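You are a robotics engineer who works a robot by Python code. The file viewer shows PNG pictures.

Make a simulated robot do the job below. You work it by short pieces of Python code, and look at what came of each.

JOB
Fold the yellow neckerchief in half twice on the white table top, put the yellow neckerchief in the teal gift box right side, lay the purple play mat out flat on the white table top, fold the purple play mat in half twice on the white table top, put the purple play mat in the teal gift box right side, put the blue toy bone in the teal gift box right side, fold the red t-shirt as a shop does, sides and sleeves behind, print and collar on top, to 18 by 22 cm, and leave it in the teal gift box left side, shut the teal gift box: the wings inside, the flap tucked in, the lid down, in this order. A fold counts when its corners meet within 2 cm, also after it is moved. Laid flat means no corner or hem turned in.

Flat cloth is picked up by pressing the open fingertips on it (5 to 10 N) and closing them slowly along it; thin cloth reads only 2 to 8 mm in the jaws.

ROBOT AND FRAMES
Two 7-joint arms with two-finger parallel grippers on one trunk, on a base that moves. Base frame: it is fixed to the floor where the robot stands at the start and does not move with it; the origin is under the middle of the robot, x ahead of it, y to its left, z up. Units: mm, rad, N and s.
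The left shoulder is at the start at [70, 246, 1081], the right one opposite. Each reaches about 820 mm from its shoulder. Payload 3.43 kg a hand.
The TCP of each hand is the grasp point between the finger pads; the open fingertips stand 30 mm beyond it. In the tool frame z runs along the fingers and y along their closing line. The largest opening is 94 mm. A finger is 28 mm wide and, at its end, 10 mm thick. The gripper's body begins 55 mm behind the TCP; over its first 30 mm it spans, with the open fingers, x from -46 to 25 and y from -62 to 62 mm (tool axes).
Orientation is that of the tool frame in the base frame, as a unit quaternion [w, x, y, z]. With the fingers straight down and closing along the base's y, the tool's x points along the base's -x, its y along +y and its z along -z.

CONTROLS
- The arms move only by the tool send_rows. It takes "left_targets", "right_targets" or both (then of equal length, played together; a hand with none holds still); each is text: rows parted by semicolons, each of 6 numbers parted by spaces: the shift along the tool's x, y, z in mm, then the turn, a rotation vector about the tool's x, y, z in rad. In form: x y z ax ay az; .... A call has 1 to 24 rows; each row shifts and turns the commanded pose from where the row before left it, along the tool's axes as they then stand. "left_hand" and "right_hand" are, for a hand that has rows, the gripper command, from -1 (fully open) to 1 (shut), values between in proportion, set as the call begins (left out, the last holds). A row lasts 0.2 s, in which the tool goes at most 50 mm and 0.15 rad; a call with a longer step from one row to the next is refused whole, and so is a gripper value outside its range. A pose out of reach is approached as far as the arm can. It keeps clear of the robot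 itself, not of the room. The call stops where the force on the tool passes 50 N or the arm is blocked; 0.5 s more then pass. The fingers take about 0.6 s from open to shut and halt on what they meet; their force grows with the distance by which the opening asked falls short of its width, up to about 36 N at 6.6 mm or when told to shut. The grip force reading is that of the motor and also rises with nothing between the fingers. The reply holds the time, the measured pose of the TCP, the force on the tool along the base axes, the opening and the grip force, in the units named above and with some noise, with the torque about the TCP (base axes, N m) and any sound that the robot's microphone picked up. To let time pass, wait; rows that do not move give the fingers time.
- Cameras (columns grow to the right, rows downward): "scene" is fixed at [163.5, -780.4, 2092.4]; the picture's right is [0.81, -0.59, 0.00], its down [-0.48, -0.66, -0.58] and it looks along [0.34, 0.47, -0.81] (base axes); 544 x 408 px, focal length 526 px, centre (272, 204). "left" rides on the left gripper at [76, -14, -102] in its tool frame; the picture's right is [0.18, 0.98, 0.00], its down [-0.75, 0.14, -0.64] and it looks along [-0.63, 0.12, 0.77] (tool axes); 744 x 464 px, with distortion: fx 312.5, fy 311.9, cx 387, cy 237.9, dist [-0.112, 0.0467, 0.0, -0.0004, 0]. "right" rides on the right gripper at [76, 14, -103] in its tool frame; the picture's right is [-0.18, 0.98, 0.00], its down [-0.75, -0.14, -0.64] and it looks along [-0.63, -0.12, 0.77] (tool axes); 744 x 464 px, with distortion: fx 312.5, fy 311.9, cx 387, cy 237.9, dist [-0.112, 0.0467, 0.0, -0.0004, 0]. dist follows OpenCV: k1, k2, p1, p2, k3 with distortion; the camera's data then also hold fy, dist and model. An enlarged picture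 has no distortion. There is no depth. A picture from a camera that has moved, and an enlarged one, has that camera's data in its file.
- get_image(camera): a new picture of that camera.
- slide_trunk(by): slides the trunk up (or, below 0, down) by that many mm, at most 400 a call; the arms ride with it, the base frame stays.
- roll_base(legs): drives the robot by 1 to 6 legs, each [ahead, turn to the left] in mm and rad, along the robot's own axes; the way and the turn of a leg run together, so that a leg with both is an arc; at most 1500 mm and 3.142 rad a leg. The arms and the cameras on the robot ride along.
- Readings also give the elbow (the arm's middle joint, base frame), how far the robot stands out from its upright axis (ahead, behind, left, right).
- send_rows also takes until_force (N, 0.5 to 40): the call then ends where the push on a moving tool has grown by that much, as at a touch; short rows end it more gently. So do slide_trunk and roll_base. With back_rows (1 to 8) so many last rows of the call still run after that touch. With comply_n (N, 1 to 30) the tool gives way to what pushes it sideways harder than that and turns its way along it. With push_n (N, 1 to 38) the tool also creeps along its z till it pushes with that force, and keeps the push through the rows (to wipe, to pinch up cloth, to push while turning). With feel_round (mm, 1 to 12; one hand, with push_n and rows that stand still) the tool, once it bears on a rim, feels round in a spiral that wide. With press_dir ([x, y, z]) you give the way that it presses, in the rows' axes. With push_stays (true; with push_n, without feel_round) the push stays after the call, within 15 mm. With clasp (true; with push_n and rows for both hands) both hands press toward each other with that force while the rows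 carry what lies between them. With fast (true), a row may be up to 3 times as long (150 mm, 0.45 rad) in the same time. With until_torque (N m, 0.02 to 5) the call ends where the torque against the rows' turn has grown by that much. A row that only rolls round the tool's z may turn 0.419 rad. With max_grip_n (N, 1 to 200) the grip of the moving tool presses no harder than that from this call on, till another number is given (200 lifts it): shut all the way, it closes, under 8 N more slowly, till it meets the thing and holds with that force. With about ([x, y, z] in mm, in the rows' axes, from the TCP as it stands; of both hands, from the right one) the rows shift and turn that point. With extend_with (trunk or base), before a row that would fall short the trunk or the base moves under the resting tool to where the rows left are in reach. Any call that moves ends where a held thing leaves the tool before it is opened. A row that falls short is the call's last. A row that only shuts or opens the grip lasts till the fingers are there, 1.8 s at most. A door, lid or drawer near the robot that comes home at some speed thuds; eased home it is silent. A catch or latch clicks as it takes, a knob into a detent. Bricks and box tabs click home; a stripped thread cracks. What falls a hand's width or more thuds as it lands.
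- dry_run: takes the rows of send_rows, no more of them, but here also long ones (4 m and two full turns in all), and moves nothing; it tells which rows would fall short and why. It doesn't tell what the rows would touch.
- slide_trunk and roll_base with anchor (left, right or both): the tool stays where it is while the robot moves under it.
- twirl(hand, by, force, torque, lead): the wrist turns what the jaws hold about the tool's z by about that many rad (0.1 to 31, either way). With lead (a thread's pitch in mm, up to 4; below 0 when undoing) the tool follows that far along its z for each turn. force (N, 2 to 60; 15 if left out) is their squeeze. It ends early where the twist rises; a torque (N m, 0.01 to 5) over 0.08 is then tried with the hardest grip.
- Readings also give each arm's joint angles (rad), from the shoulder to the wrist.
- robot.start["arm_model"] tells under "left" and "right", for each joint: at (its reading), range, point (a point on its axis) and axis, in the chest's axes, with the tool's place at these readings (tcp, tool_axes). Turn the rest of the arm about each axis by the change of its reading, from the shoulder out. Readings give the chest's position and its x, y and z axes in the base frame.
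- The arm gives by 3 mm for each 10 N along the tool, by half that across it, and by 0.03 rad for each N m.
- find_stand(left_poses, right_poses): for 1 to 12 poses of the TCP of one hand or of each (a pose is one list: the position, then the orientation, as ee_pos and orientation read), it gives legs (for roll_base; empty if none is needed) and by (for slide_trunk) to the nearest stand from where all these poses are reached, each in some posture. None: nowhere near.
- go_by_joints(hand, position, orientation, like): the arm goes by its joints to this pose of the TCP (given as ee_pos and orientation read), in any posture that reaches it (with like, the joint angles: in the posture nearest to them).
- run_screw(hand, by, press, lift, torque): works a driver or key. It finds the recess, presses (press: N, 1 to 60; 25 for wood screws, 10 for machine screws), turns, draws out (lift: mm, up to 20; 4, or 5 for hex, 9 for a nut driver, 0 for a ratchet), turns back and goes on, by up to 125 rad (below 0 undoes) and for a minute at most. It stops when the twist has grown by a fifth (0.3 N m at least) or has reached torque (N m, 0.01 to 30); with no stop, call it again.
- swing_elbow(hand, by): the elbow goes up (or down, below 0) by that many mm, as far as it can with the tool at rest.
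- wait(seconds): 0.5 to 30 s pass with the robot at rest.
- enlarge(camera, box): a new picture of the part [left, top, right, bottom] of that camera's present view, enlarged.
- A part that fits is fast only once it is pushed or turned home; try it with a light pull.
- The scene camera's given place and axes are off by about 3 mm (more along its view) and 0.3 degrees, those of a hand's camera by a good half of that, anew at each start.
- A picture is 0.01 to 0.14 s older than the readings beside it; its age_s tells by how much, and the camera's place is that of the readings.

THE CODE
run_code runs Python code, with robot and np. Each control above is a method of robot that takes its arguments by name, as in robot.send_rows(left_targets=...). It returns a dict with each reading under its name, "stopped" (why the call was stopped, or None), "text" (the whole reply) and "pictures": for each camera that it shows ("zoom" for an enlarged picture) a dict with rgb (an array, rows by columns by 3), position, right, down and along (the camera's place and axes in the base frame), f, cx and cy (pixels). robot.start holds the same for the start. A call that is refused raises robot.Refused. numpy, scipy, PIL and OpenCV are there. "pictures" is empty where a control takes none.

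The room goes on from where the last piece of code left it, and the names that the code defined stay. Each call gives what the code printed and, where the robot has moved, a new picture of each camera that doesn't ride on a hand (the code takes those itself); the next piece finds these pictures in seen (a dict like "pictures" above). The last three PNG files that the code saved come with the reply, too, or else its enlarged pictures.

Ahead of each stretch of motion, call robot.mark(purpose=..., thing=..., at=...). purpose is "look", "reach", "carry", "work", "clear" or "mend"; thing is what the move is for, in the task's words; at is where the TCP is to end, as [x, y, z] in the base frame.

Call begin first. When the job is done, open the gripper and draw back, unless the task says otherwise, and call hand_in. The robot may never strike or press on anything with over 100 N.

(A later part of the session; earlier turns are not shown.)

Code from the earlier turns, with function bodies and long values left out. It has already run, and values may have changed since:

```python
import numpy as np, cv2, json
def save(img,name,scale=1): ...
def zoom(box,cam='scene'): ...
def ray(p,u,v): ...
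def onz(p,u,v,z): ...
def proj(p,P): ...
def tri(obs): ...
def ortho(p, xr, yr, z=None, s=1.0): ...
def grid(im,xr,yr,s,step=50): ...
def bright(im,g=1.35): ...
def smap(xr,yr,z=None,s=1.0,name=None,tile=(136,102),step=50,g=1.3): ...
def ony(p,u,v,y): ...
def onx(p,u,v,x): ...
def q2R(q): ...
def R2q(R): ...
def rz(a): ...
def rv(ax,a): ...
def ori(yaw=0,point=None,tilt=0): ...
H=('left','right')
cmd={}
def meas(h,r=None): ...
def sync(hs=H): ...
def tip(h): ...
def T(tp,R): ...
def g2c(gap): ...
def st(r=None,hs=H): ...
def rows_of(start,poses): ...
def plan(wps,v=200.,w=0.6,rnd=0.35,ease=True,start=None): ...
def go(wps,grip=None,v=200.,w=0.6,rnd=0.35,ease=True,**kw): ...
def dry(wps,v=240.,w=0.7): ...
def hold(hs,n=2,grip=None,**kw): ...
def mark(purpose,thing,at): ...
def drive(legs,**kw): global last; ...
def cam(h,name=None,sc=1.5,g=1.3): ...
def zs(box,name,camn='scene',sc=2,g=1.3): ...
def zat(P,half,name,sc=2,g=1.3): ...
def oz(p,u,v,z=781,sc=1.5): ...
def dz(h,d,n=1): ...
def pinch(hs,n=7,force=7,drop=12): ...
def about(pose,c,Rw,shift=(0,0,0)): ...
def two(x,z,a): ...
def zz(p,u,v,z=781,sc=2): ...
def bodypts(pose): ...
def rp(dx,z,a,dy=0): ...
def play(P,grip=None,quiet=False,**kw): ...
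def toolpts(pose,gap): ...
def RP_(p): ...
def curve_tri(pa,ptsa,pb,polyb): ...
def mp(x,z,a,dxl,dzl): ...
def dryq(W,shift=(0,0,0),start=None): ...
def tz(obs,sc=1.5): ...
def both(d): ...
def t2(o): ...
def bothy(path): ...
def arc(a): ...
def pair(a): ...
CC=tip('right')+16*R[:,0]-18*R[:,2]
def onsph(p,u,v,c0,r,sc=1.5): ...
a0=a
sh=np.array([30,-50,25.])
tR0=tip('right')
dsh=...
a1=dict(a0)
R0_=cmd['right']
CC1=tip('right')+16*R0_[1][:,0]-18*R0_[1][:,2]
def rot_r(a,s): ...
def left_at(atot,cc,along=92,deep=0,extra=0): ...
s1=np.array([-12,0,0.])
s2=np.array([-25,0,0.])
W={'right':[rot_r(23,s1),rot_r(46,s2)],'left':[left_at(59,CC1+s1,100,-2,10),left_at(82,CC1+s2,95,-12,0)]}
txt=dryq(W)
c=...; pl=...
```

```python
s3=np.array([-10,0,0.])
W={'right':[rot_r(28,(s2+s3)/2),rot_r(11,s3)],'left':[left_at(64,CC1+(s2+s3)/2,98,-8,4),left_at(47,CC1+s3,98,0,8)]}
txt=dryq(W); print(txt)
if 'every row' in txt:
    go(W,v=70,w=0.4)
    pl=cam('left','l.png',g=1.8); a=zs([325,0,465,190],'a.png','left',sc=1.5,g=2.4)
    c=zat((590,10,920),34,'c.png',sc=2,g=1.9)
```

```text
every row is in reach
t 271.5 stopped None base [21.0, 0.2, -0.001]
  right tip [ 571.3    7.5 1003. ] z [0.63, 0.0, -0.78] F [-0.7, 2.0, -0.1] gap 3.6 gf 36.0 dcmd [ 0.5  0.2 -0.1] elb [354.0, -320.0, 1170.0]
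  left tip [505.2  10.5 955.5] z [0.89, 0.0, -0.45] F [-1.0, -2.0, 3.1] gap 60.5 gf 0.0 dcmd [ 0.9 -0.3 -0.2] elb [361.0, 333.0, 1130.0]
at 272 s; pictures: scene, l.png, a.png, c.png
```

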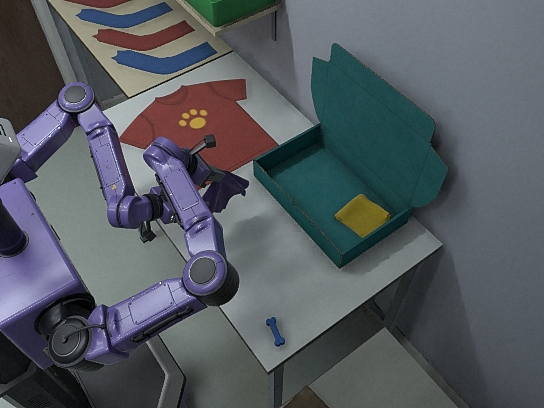

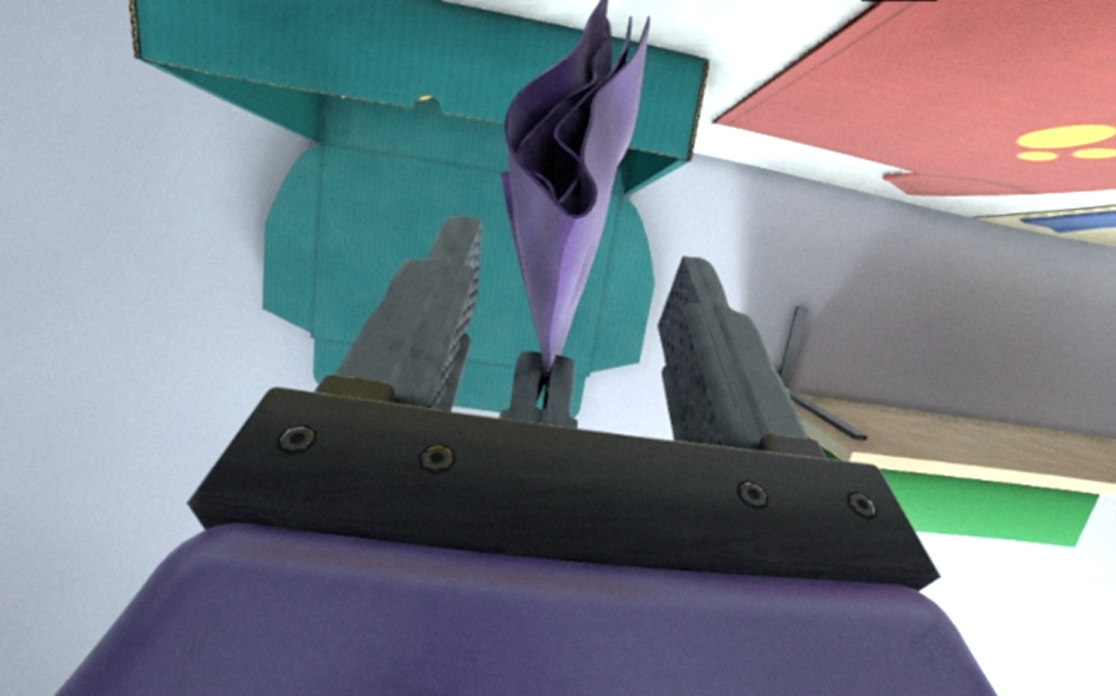

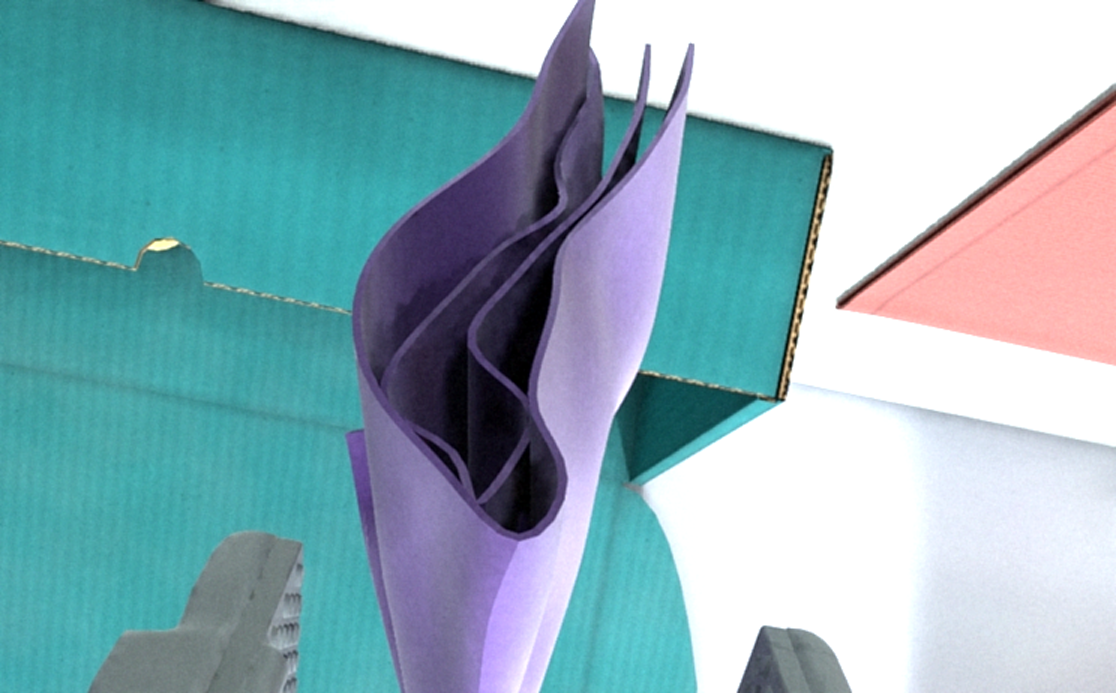

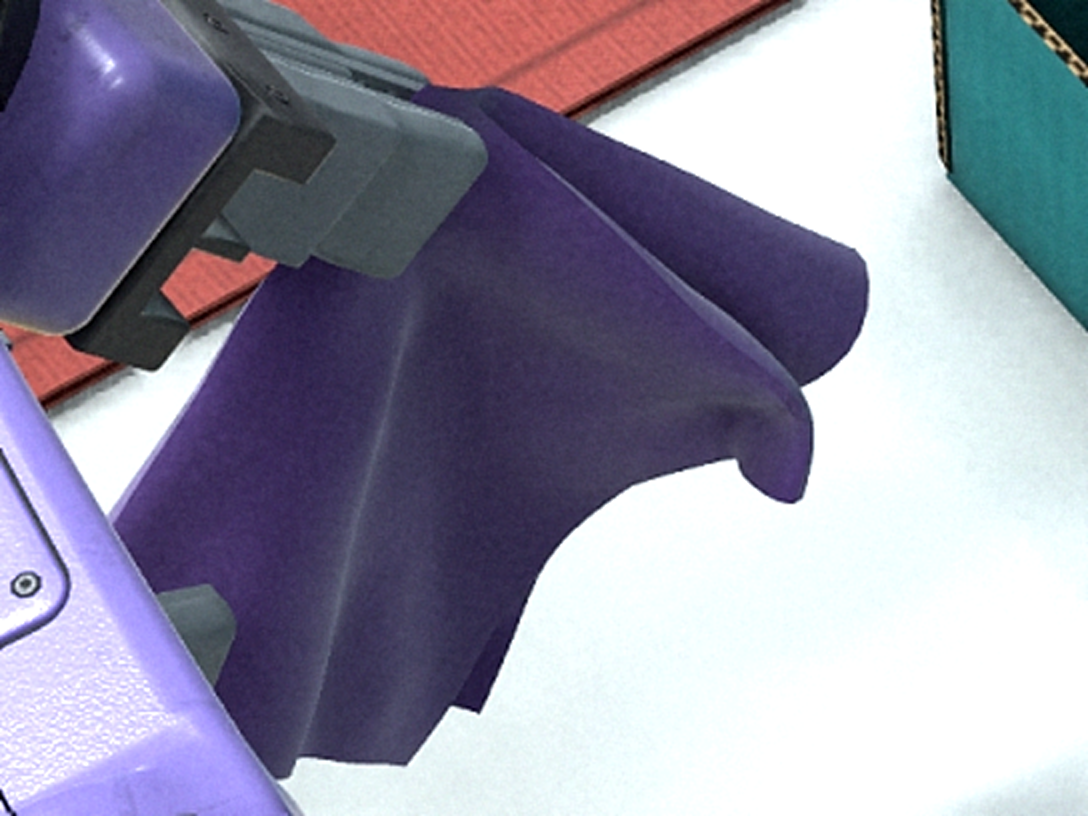

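```python
print('RU',t2([(pl,606,-2,1.5),(c,407,764,2)]),'RL',t2([(a,590,47,1.5),(c,479,713,2)]),'LL as that',t2([(a,648,45,1.5),(c,479,713,2)]))
P,R=meas('right'); CC2=tip('right')+16*R[:,0]-18*R[:,2]; print(CC2.round(1))
for k,uv in (('LU',(692,44)),('LL',(648,45)),('RL',(590,47))): print(k,[onsph(a,*uv,CC2,r)[-1] for r in (176,182)])
print('outer apex',onsph(a,520,538,CC2,124),'inner',onsph(a,478,503,CC2,119))
```

```text
RU (array([552.8,   7.3, 847.4]), [0.7, 0.7]) RL (array([569.7,   9.7, 846.4]), [0.8, 0.8]) LL as that (array([573.1,  17.6, 840.2]), [2.7, 2.7])
[ 572.5    7.5 1027. ]
LU [array([544.6,  23.6, 854. ]), array([560.3,  25.9, 846.4])]
LL [array([550.6,  17.3, 852.6]), array([565.6,  18.9, 845.5])]
RL [array([557.4,   8.3, 851.7]), array([571.6,   9.2, 845. ])]
outer apex (array([486.6,   4.6, 937.6]), array([644.4,  14.9, 926.2])) inner (array([499.8,  -0.7, 933.2]), array([626.5,   2.2, 921.1]))
at 272 s; pictures: none, as the robot has not moved
```

```python
sync()
Wl={'left':[T((518.7,7,937.7),ori(0,(1,0),56))]}
print(dryq(Wl))
go(Wl,grip={'left':40},v=50,w=0.4)
hold(['left'],4,grip={'left':0},max_grip_n=30)
a=zs([325,0,465,190],'a.png','left',sc=1.5,g=2.2)
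c=zat((590,10,920),34,'c.png',sc=2,g=1.9)
```

```text
every row is in reach
t 272.7 stopped None base [21.0, 0.2, -0.001]
  left tip [519.6   6.7 937.6] z [0.83, 0.0, -0.55] F [-1.6, -1.5, 2.6] gap 40.3 gf 0.2 dcmd [-0.8  0.4  0.3] elb [361.0, 335.0, 1125.0]
t 274.7 stopped None base [21.0, 0.2, -0.001]
  left tip [519.9   6.9 936.9] z [0.83, -0.0, -0.56] F [-1.7, -1.0, 3.3] gap 6.0 gf 32.1 dcmd [-1.2  0.1  0.9] elb [361.0, 335.0, 1125.0]
at 275 s; pictures: scene, a.png, c.png
```

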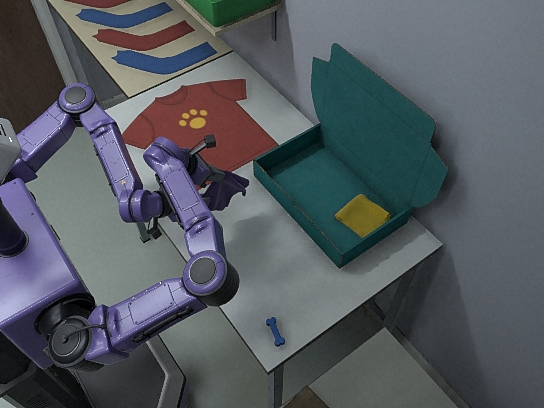

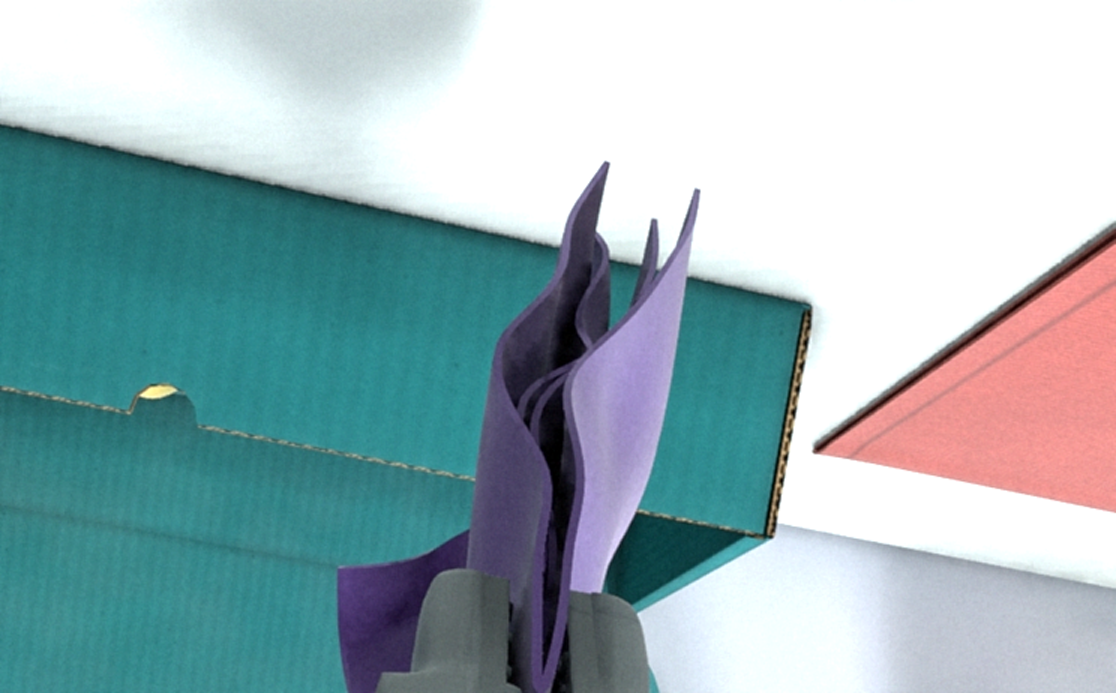

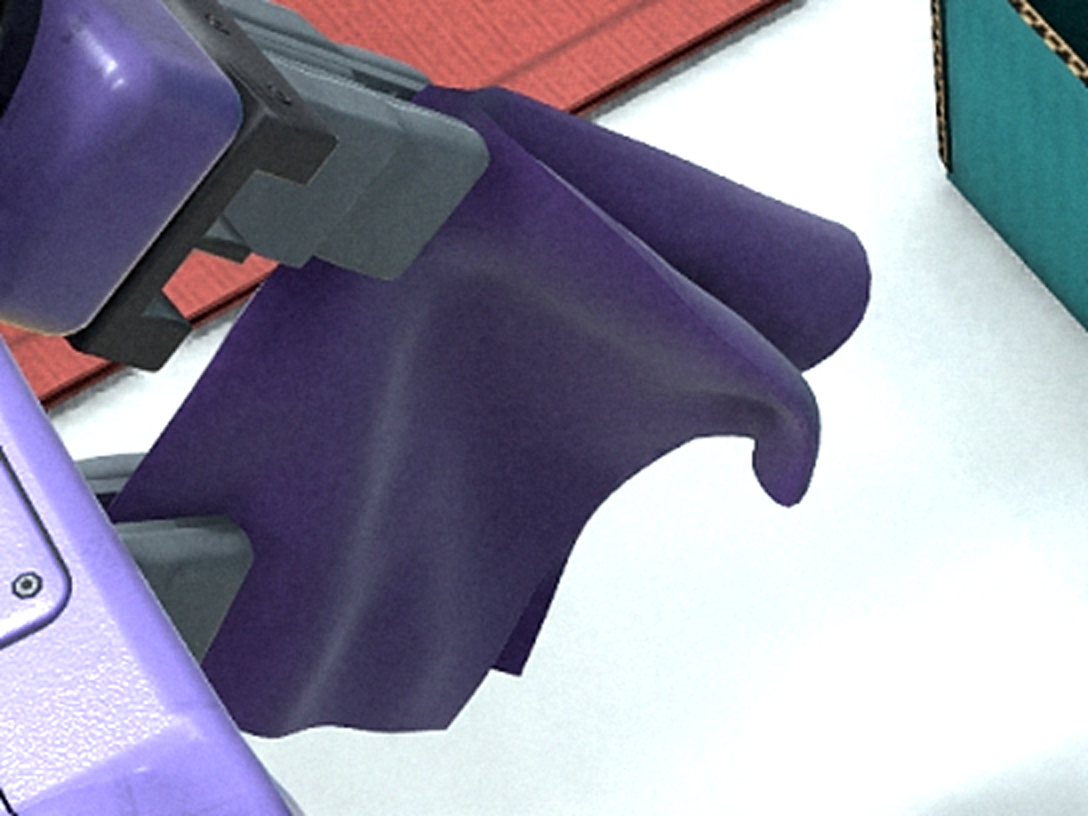

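```python
sync(); LA,RA=cmd['left'],cmd['right']
mid=(tip('left')+tip('right'))/2; print(mid, tip('left'),tip('right'))
def pairto(roll,yaw,pos,pitch=0):
    Rw=rv([0,1,0],pitch)@rz(yaw)@rv([0,1,0],roll)
    return about(LA,mid,Rw,np.array(pos)-mid),about(RA,mid,Rw,np.array(pos)-mid)
def pairs(l): 
    q=[pairto(*x) for x in l]; return {'left':[x[0] for x in q],'right':[x[1] for x in q]}
ROLL=47
W=pairs([(12,-15,(525,-5,965)),(24,-32,(495,-15,958)),(35,-52,(460,-28,948)),(43,-72,(420,-38,935)),(ROLL,-90,(378,-45,915))])
print([(p+30*R[:,2]).round(1) for p,R in (W['left'][-1],W['right'][-1])],[R[:,2].round(2) for p,R in (W['left'][-1],W['right'][-1])])
W3=pairs([(ROLL,-90,(385,-45,885)),(ROLL,-90,(420,-45,872)),(ROLL,-90,(470,-45,828)),(ROLL,-90,(540,-45,792))])
txt=dryq({h:W[h]+W3[h] for h in W}); print(txt)
if 'every row' in txt:
    mark('work','purple play mat',W['left'][-1][0])
    go(W,v=110,w=0.55)
    pr=cam('right','r.png',g=1.5); a=zs([320,20,460,190],'a.png','left',sc=1.5,g=1.9)
    c=zat((380,-45,850),34,'c.png',sc=2,g=1.9)
```

```text
[545.8   7.2 969.9] [519.9   6.9 936.9] [ 571.6    7.4 1002.8]
[array([377.7,  -3.3, 911.4]), array([378.3, -86.7, 918.6])] [array([-0. , -0.2, -1. ]), array([ 0. ,  0.1, -1. ])]
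every row is in reach
t 278.9 stopped None base [21.0, 0.2, -0.001]
  left tip [376.9  -3.3 911.6] z [-0.0, -0.16, -0.99] F [0.2, -0.9, 0.4] gap 6.0 gf 32.4 dcmd [ 0.8  0.  -0.2] elb [351.0, 366.0, 1106.0]
  right tip [377.9 -87.3 919.2] z [0.0, 0.13, -0.99] F [1.3, 1.1, -0.1] gap 3.4 gf 36.7 dcmd [ 0.3  0.4 -0.6] elb [279.0, -434.0, 1192.0]
at 280 s; pictures: scene, r.png, a.png, c.png
```

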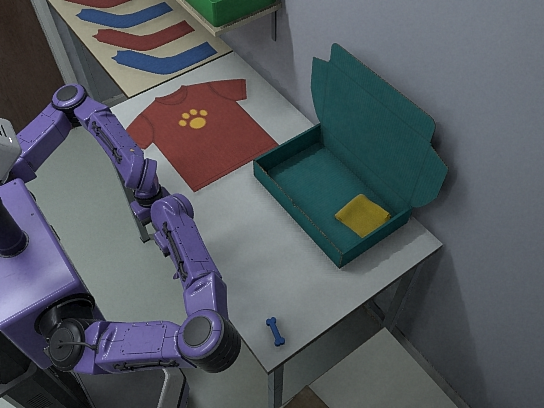

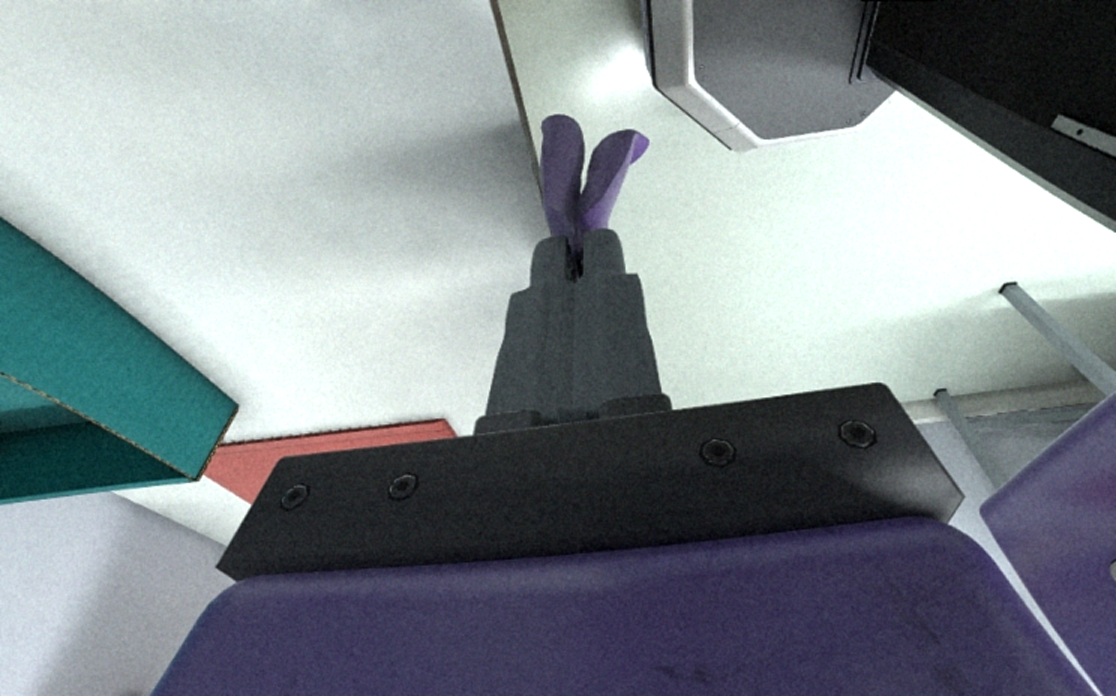

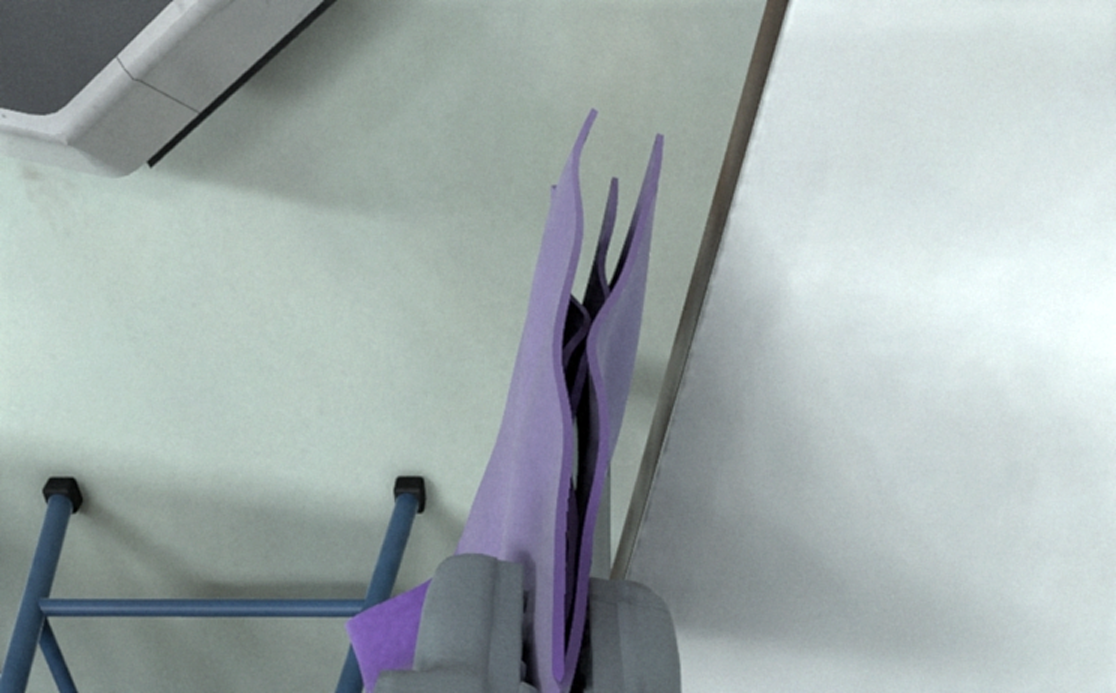

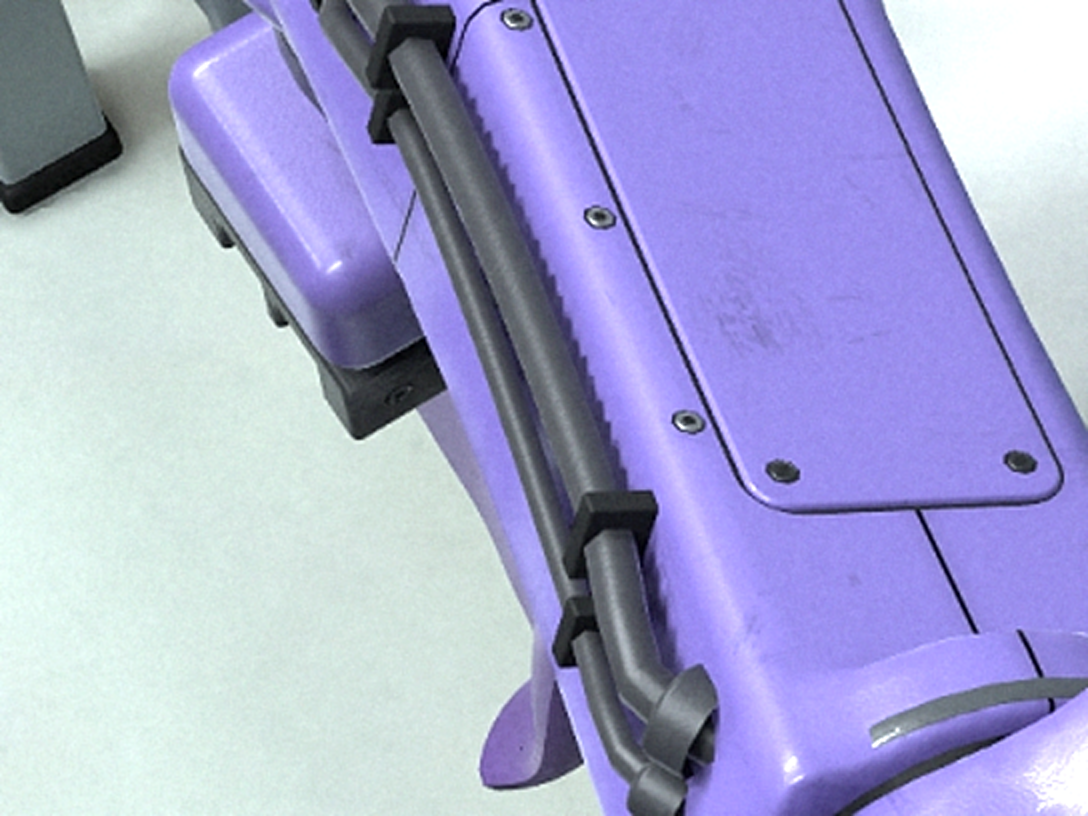

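```python
W3=pairs([(ROLL,-90,(384,-45,888),3),(ROLL,-90,(420,-45,874),10),(ROLL,-90,(468,-45,832),20),(ROLL,-90,(508,-45,802),27),(ROLL,-90,(538,-45,797),28)])
print([toolpts(W3[h][-1],6)[:,2].min().round(1) for h in H])
txt=dryq(W3); print(txt)
if 'every row' in txt:
    mark('work','purple play mat',W3['left'][-1][0])
    go(W3,v=[70,65,70,70,50],w=0.4)
    pr=cam('right','r.png',g=1.4); pl=cam('left','l.png',g=1.4)
```

```text
[np.float64(785.9), np.float64(792.3)]
every row is in reach
t 283.9 stopped None base [21.0, 0.2, -0.001]
  left tip [534.9  -3.4 794.6] z [-0.46, -0.15, -0.87] F [0.2, 0.1, -1.2] gap 6.0 gf 31.8 dcmd [ 1.2  0.3 -0.7] elb [374.0, 234.0, 1033.0]
  right tip [539.6 -87.2 800.4] z [-0.46, 0.14, -0.88] F [0.9, -0.5, -0.4] gap 3.4 gf 36.1 dcmd [ 0.4  0.4 -0.4] elb [373.0, -298.0, 1085.0]
at 284 s; pictures: scene, r.png, l.png
```

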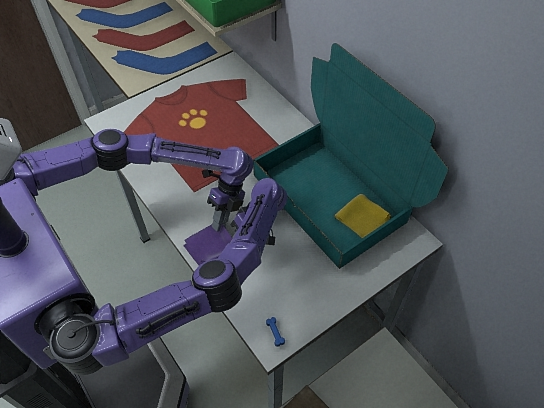

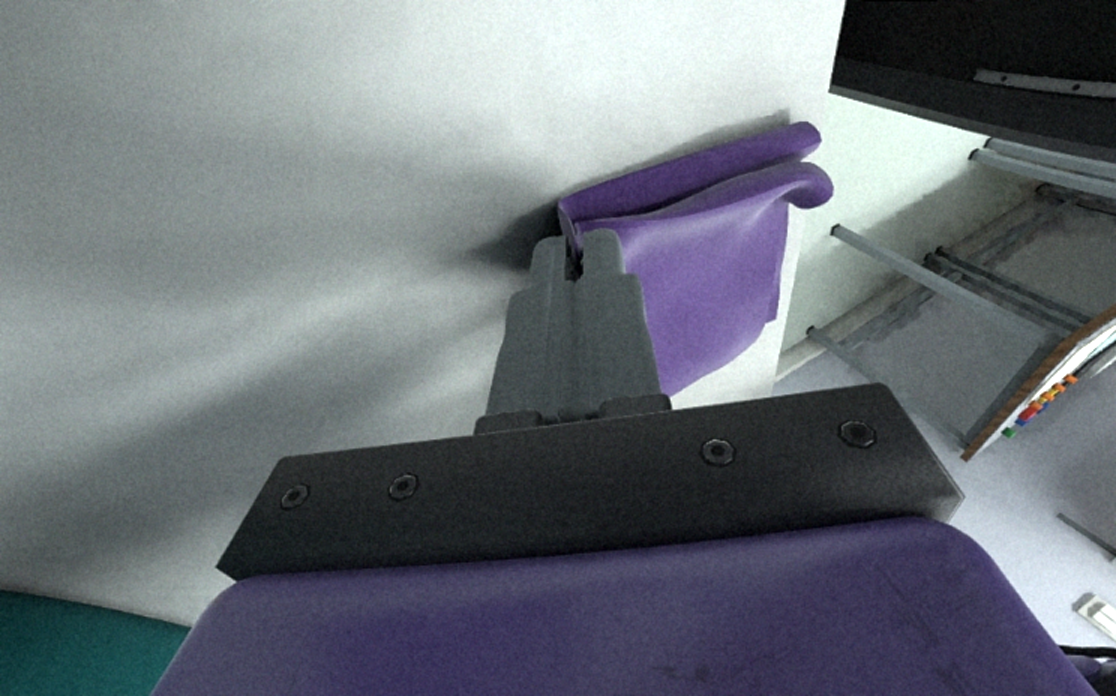

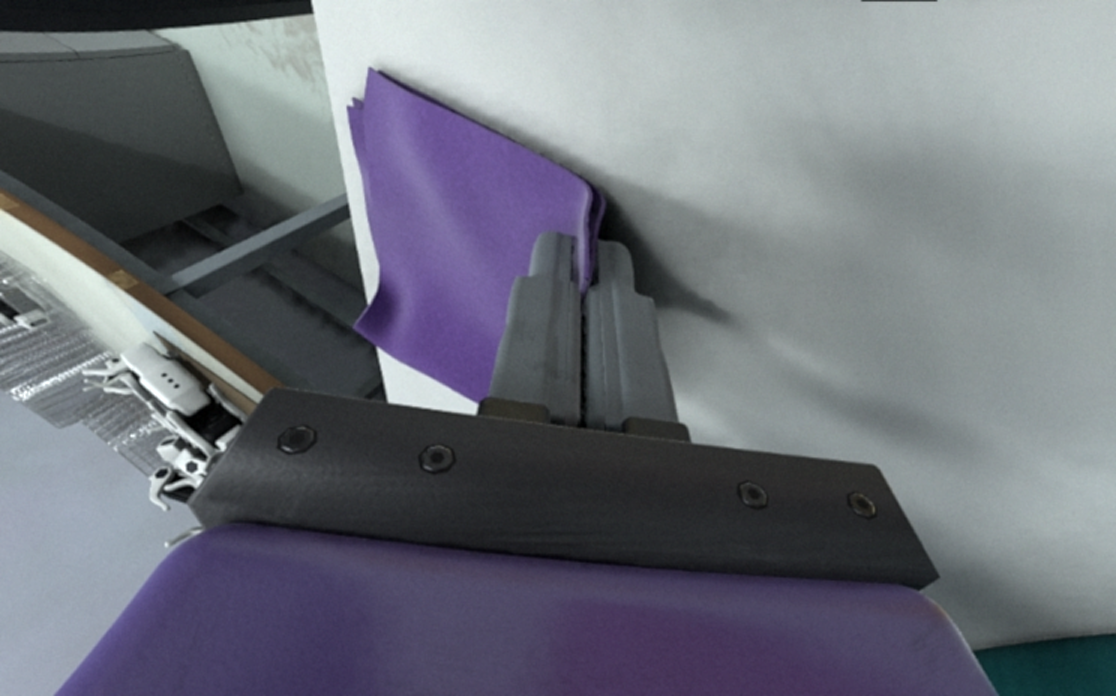

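```python
a=zs([215,30,295,100],'a.png','left',sc=1.5,g=1.7)
b=zat((425,10,785),14,'b.png',sc=2,g=1.7)
print('RU',oz(pl,370,67,785).round(1),'in1',oz(pl,347,106,784).round(1),'in2',oz(pl,354,97,782).round(1))
print('RF',t2([(pl,354,326,1.5),(pr,828,200,1.5)]),'LF',oz(pr,820,135,785).round(1))
```

```text
RU [437.5  30.  785. ] in1 [421.1  11.3 784. ] in2 [423.3  14.9 782. ]
RF (array([436.5, -77.1, 812.4]), [0.2, 0.2]) LF [412.1 -86.7 785. ]
at 284 s; pictures: a.png, b.png
```

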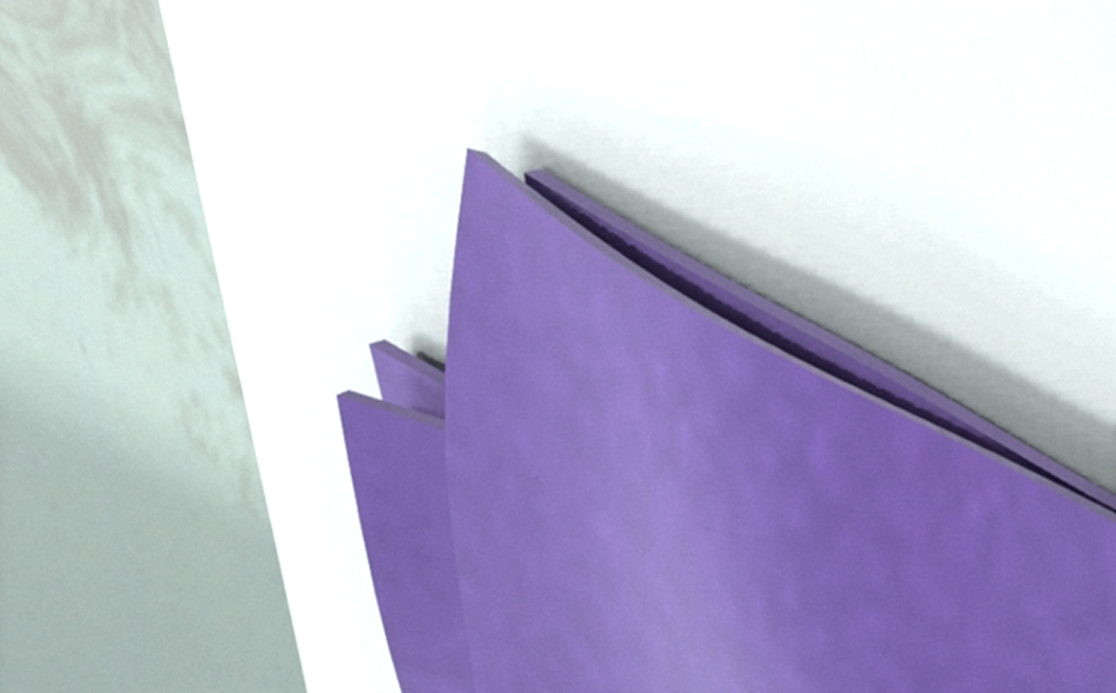

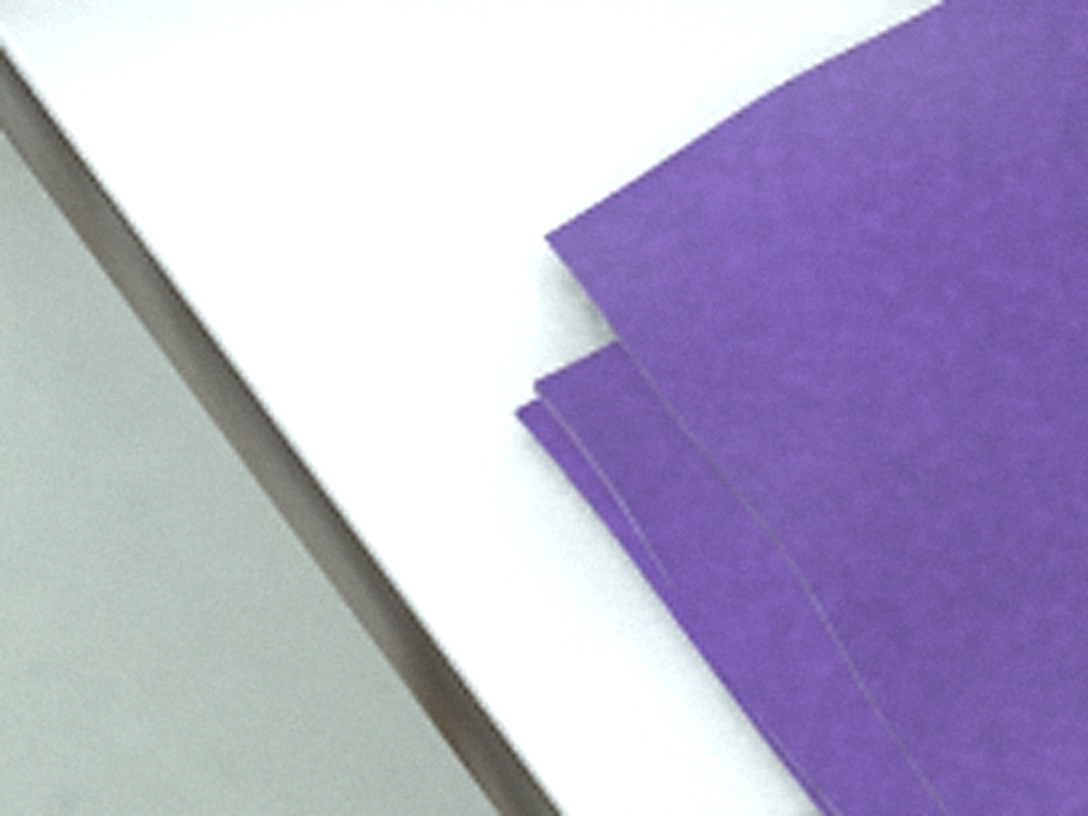

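```python
RU_=t2([(a,468,150,1.5),(b,545,237,2)]); RL_=t2([(a,338,395,1.5),(b,534,383,2)]); LL_=t2([(a,370,345,1.5),(b,515,412,2)])
print('RU',RU_,'RL',RL_,'LL',LL_,'LU',oz(a,525,176,782).round(1))
Q=[RU_[0],RL_[0],LL_[0],oz(a,525,176,782)]
print(np.round([[np.linalg.norm(p-q) for q in Q] for p in Q],1))
```

```text
RU (array([434.3,  29. , 783. ]), [0.3, 0.3]) RL (array([424.7,  13.5, 787.2]), [0.3, 0.3]) LL (array([422.7,  14.7, 782.6]), [0.2, 0.2]) LU [437.7  28.3 782. ]
[[ 0.  18.7 18.4  3.6]
 [18.7  0.   5.2 20.4]
 [18.4  5.2  0.  20.2]
 [ 3.6 20.4 20.2  0. ]]
at 284 s; pictures: none, as the robot has not moved
```

```python
sync()
def back(h,d,up=0,fw=0): p,R=cmd[h]; return (p-d*R[:,2]+np.array([fw,0,up]),R)
W={h:[back(h,4,2),back(h,32,2,4)] for h in H}
RNud=ori(-45)
print(RNud.round(2))
W2={'left':[T((510,25,850),ori(-70,(-1,-0.3),10)),T((428,25,822),RNud)],'right':[T((520,-150,860),ori(75,(-1,0.3),8)),T((420,-170,850),ori(55,(1,0),5))]}
txt=dryq({h:W[h]+W2[h] for h in H}); print(txt)
if 'every row' in txt:
    mark('clear','purple play mat',W['left'][-1][0])
    go(W,grip={'left':17,'right':17},v=[15,70])
    mark('mend','purple play mat',W2['left'][-1][0])
    go(W2,v=150,w=0.7)
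    pl=cam('left','l.png',g=1.4); pr=cam('right','r.png',g=1.4)
    b=zat((450,-20,785),24,'b.png',sc=2,g=1.7)
```

```text
[[-0.7  0.7  0. ]
 [ 0.7  0.7  0. ]
 [ 0.   0.  -1. ]]
every row is in reach
t 285.6 stopped None base [21.0, 0.2, -0.001]
  left tip [554.5   1.7 824.7] z [-0.47, -0.15, -0.87] F [0.2, 0.4, -0.5] gap 17.0 gf 0.0 dcmd [-0.8 -0.2 -0.2] elb [374.1, 216.0, 1046.0]
  right tip [558.6 -92.  830.9] z [-0.46, 0.14, -0.88] F [1.3, -1.2, -0.7] gap 17.3 gf 0.1 dcmd [-0.3  0.4 -0.4] elb [374.0, -284.0, 1095.0]
t 287.8 stopped None base [21.0, 0.2, -0.001]
  left tip [428.8  24.9 821.4] z [0.0, -0.0, -1.0] F [0.0, -0.4, 0.3] gap 17.0 gf 0.1 dcmd [-0.8  0.   0.6] elb [359.0, 348.0, 1105.0]
  right tip [ 420.5 -169.9  850.9] z [0.09, -0.01, -1.0] F [0.9, 0.5, 0.6] gap 17.3 gf 0.1 dcmd [-0.4 -0.3 -0.9] elb [262.0, -453.9, 1182.0]
at 288 s; pictures: scene, l.png, r.png, b.png
```

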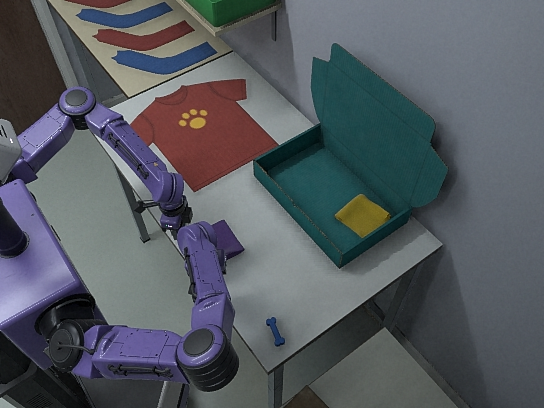

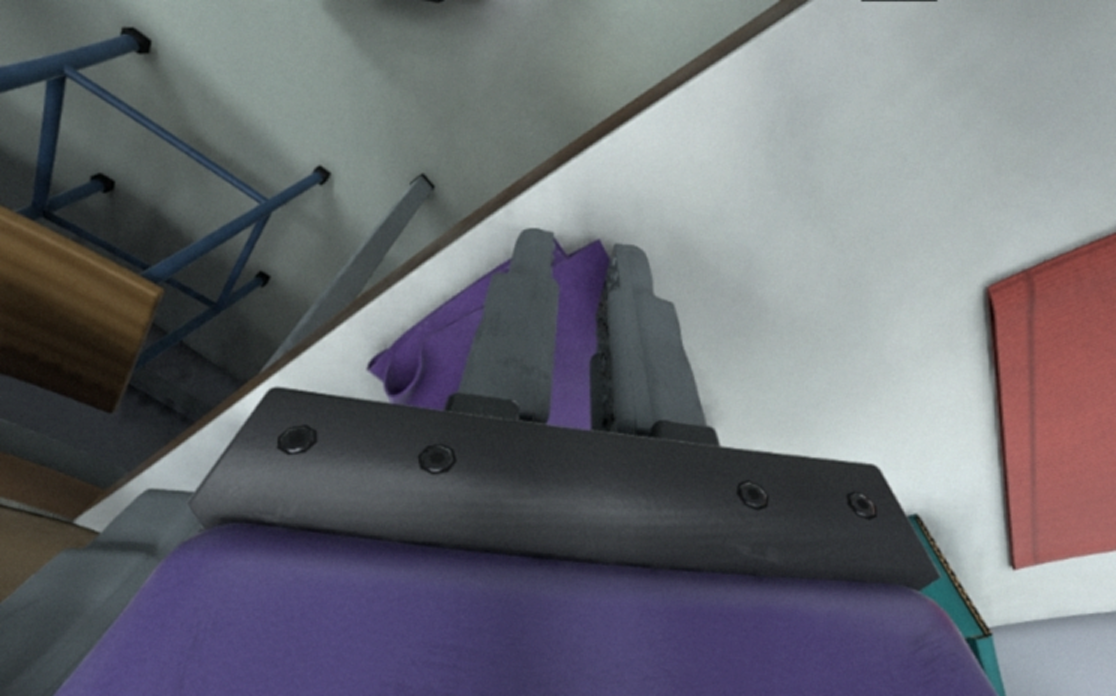

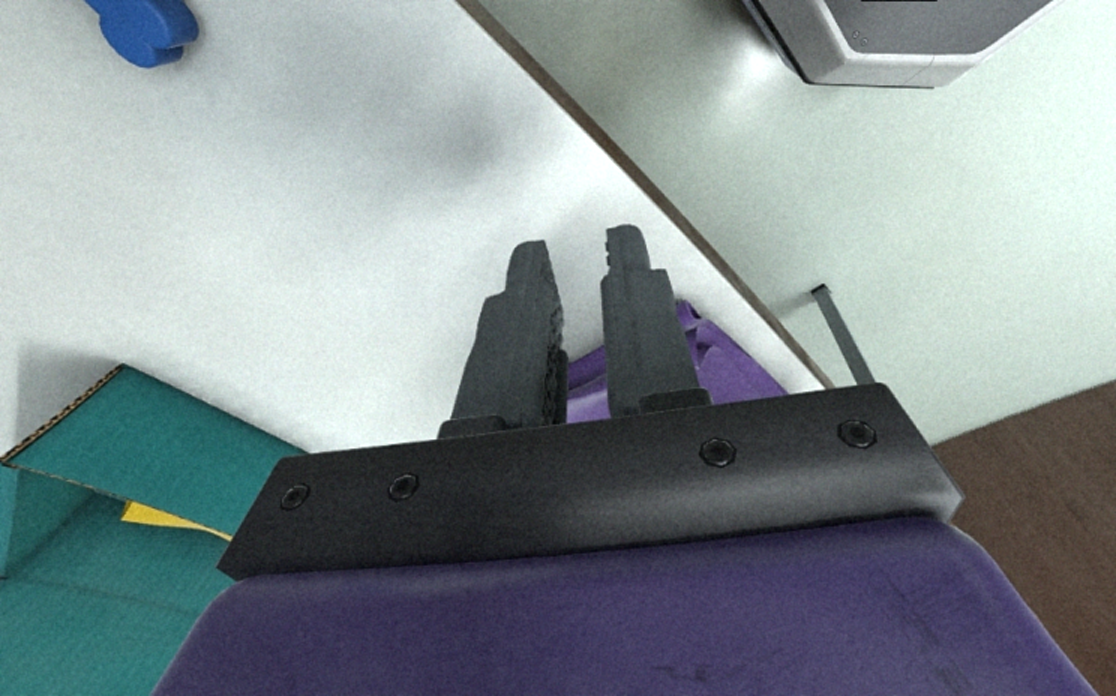

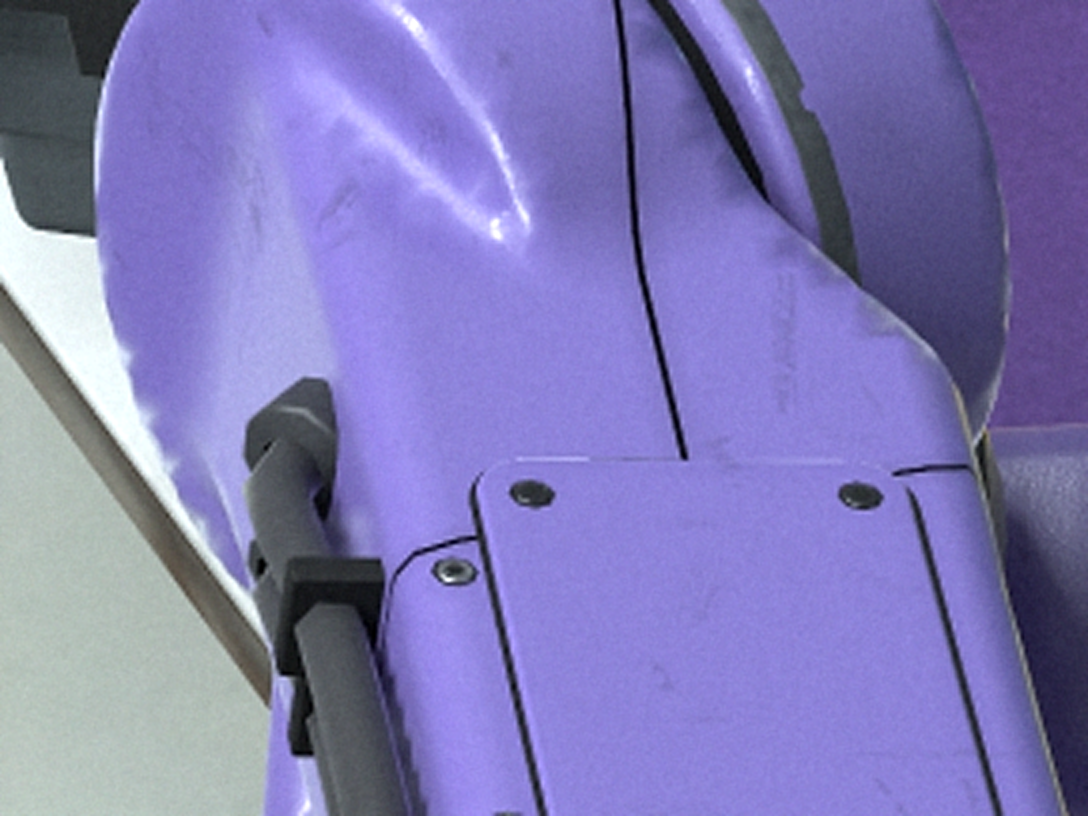

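```python
a=zs([345,140,425,200],'a.png','left',sc=1.5,g=1.7)
print('RU',oz(pl,600,240,783).round(1),'RL',oz(pl,555,239,787).round(1),'notch',oz(pl,567,257,784).round(1))
```

```text
RU [436.9  28.  783. ] RL [425.1  14.9 787. ] notch [435.3  13.2 784. ]
at 288 s; pictures: a.png
```

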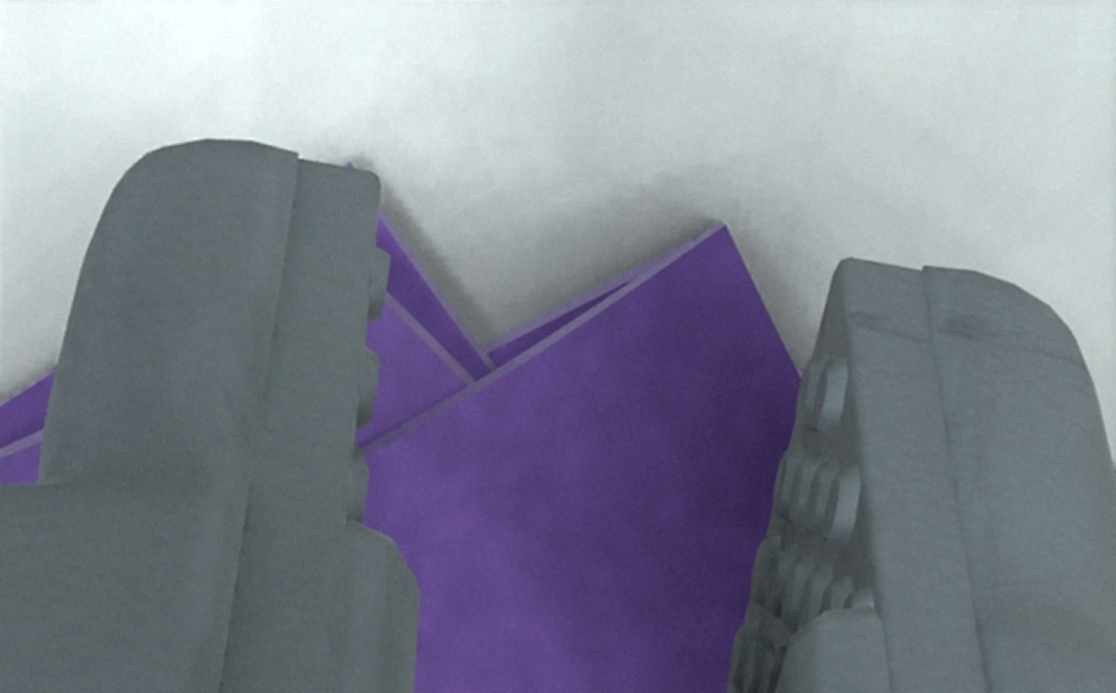

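```python
l,d=319.6,289.8
xy=((l+d)/2**.5,(l-d)/2**.5)
mark('mend','purple play mat',(xy[0],xy[1],813))
go({'left':[T((xy[0],xy[1],791),RNud)]},grip={'left':23},v=70)
play({'left':dz('left',[0,0,-12],4)},until_force=4,quiet=True); print('touch',tip('left'))
hold(['left'],2,push_n=6,quiet=True)
a0=zs([345,140,425,200],'a0.png','left',sc=1.5,g=1.7)
hold(['left'],3,grip={'left':12},push_n=6); sync(['left'])
a=zs([345,140,425,200],'a.png','left',sc=1.5,g=1.7)
```

```text
t 289.1 stopped None base [21.0, 0.2, -0.001]
  left tip [431.5  21.1 791.1] z [-0.0, -0.0, -1.0] F [-0.6, 0.8, 1.4] gap 23.0 gf 0.1 dcmd [-0.6 -0.1 -0.1] elb [362.0, 341.0, 1091.0]
touch [431.3  20.5 783.6]
t 292.4 stopped None base [21.0, 0.2, -0.001]
  left tip [431.7  20.6 783.1] z [0.01, -0.01, -1.0] F [0.9, 0.2, 5.2] gap 10.6 gf 1.2 dcmd [0. 0. 0.] elb [363.0, 341.0, 1084.0]
at 292 s; pictures: scene, a0.png, a.png
```

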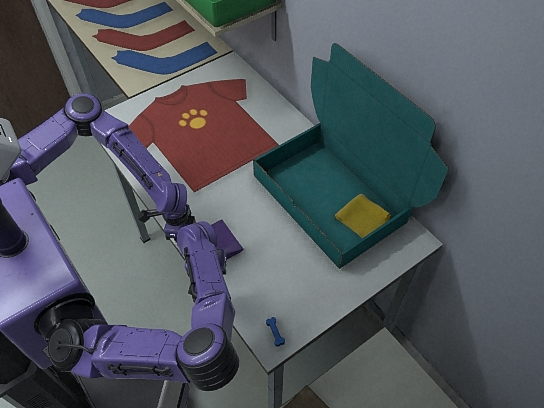

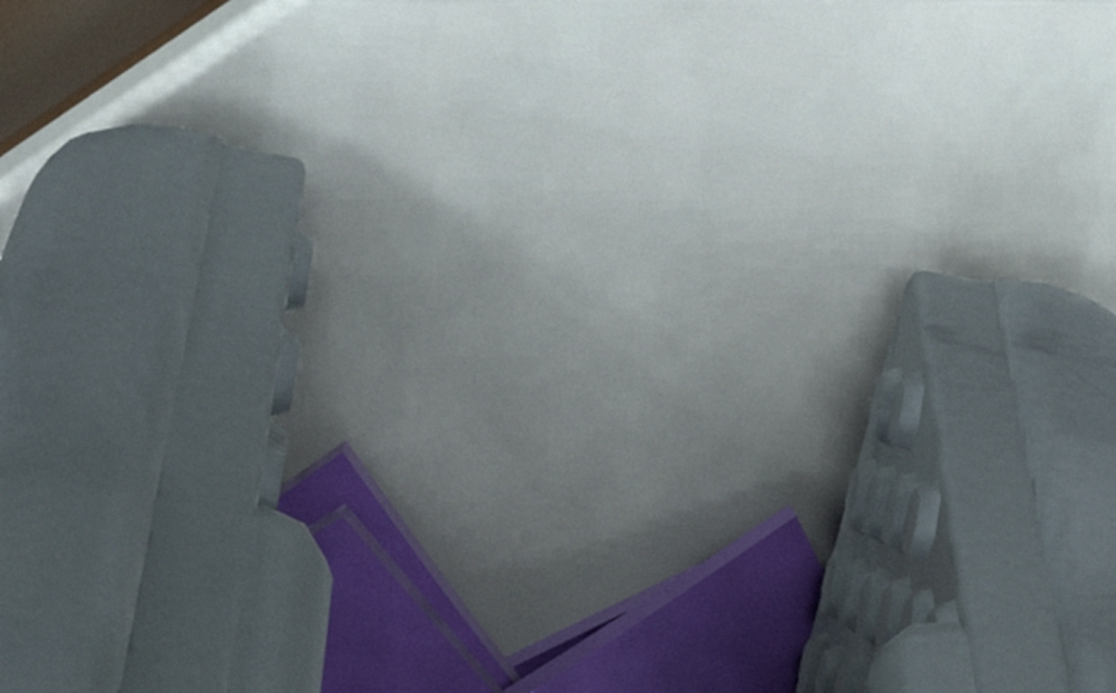

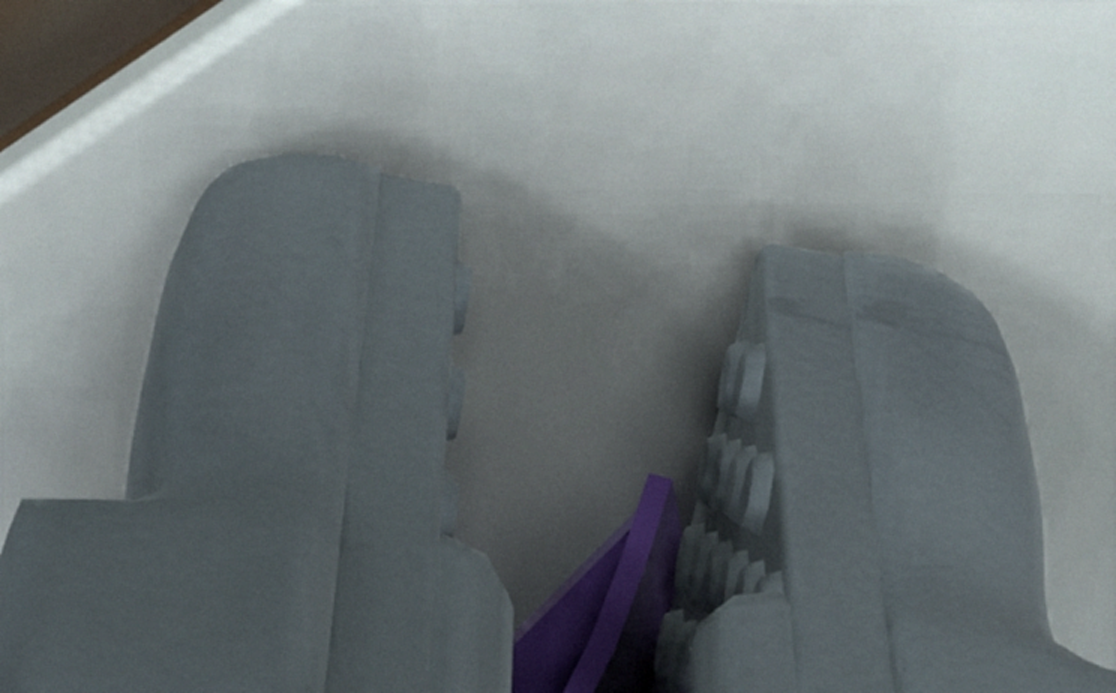

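```python
mark('reach','purple play mat',(470,-15,850))
go({'left':[T((431.7,20.6,800),RNud),T((462,-8,822),RNud)]},v=[40,100])
pl=cam('left','l.png',g=1.4)
a=zs([340,70,440,150],'a.png','left',sc=1.5,g=1.7)
```

```text
t 294.1 stopped None base [21.0, 0.2, -0.001]
  left tip [462.2  -7.3 818.9] z [-0.01, 0.0, -1.0] F [0.1, 0.5, -0.2] gap 10.1 gf 0.1 dcmd [-0.4 -0.6  3.1] elb [371.0, 309.0, 1100.0]
at 294 s; pictures: scene, l.png, a.png
```

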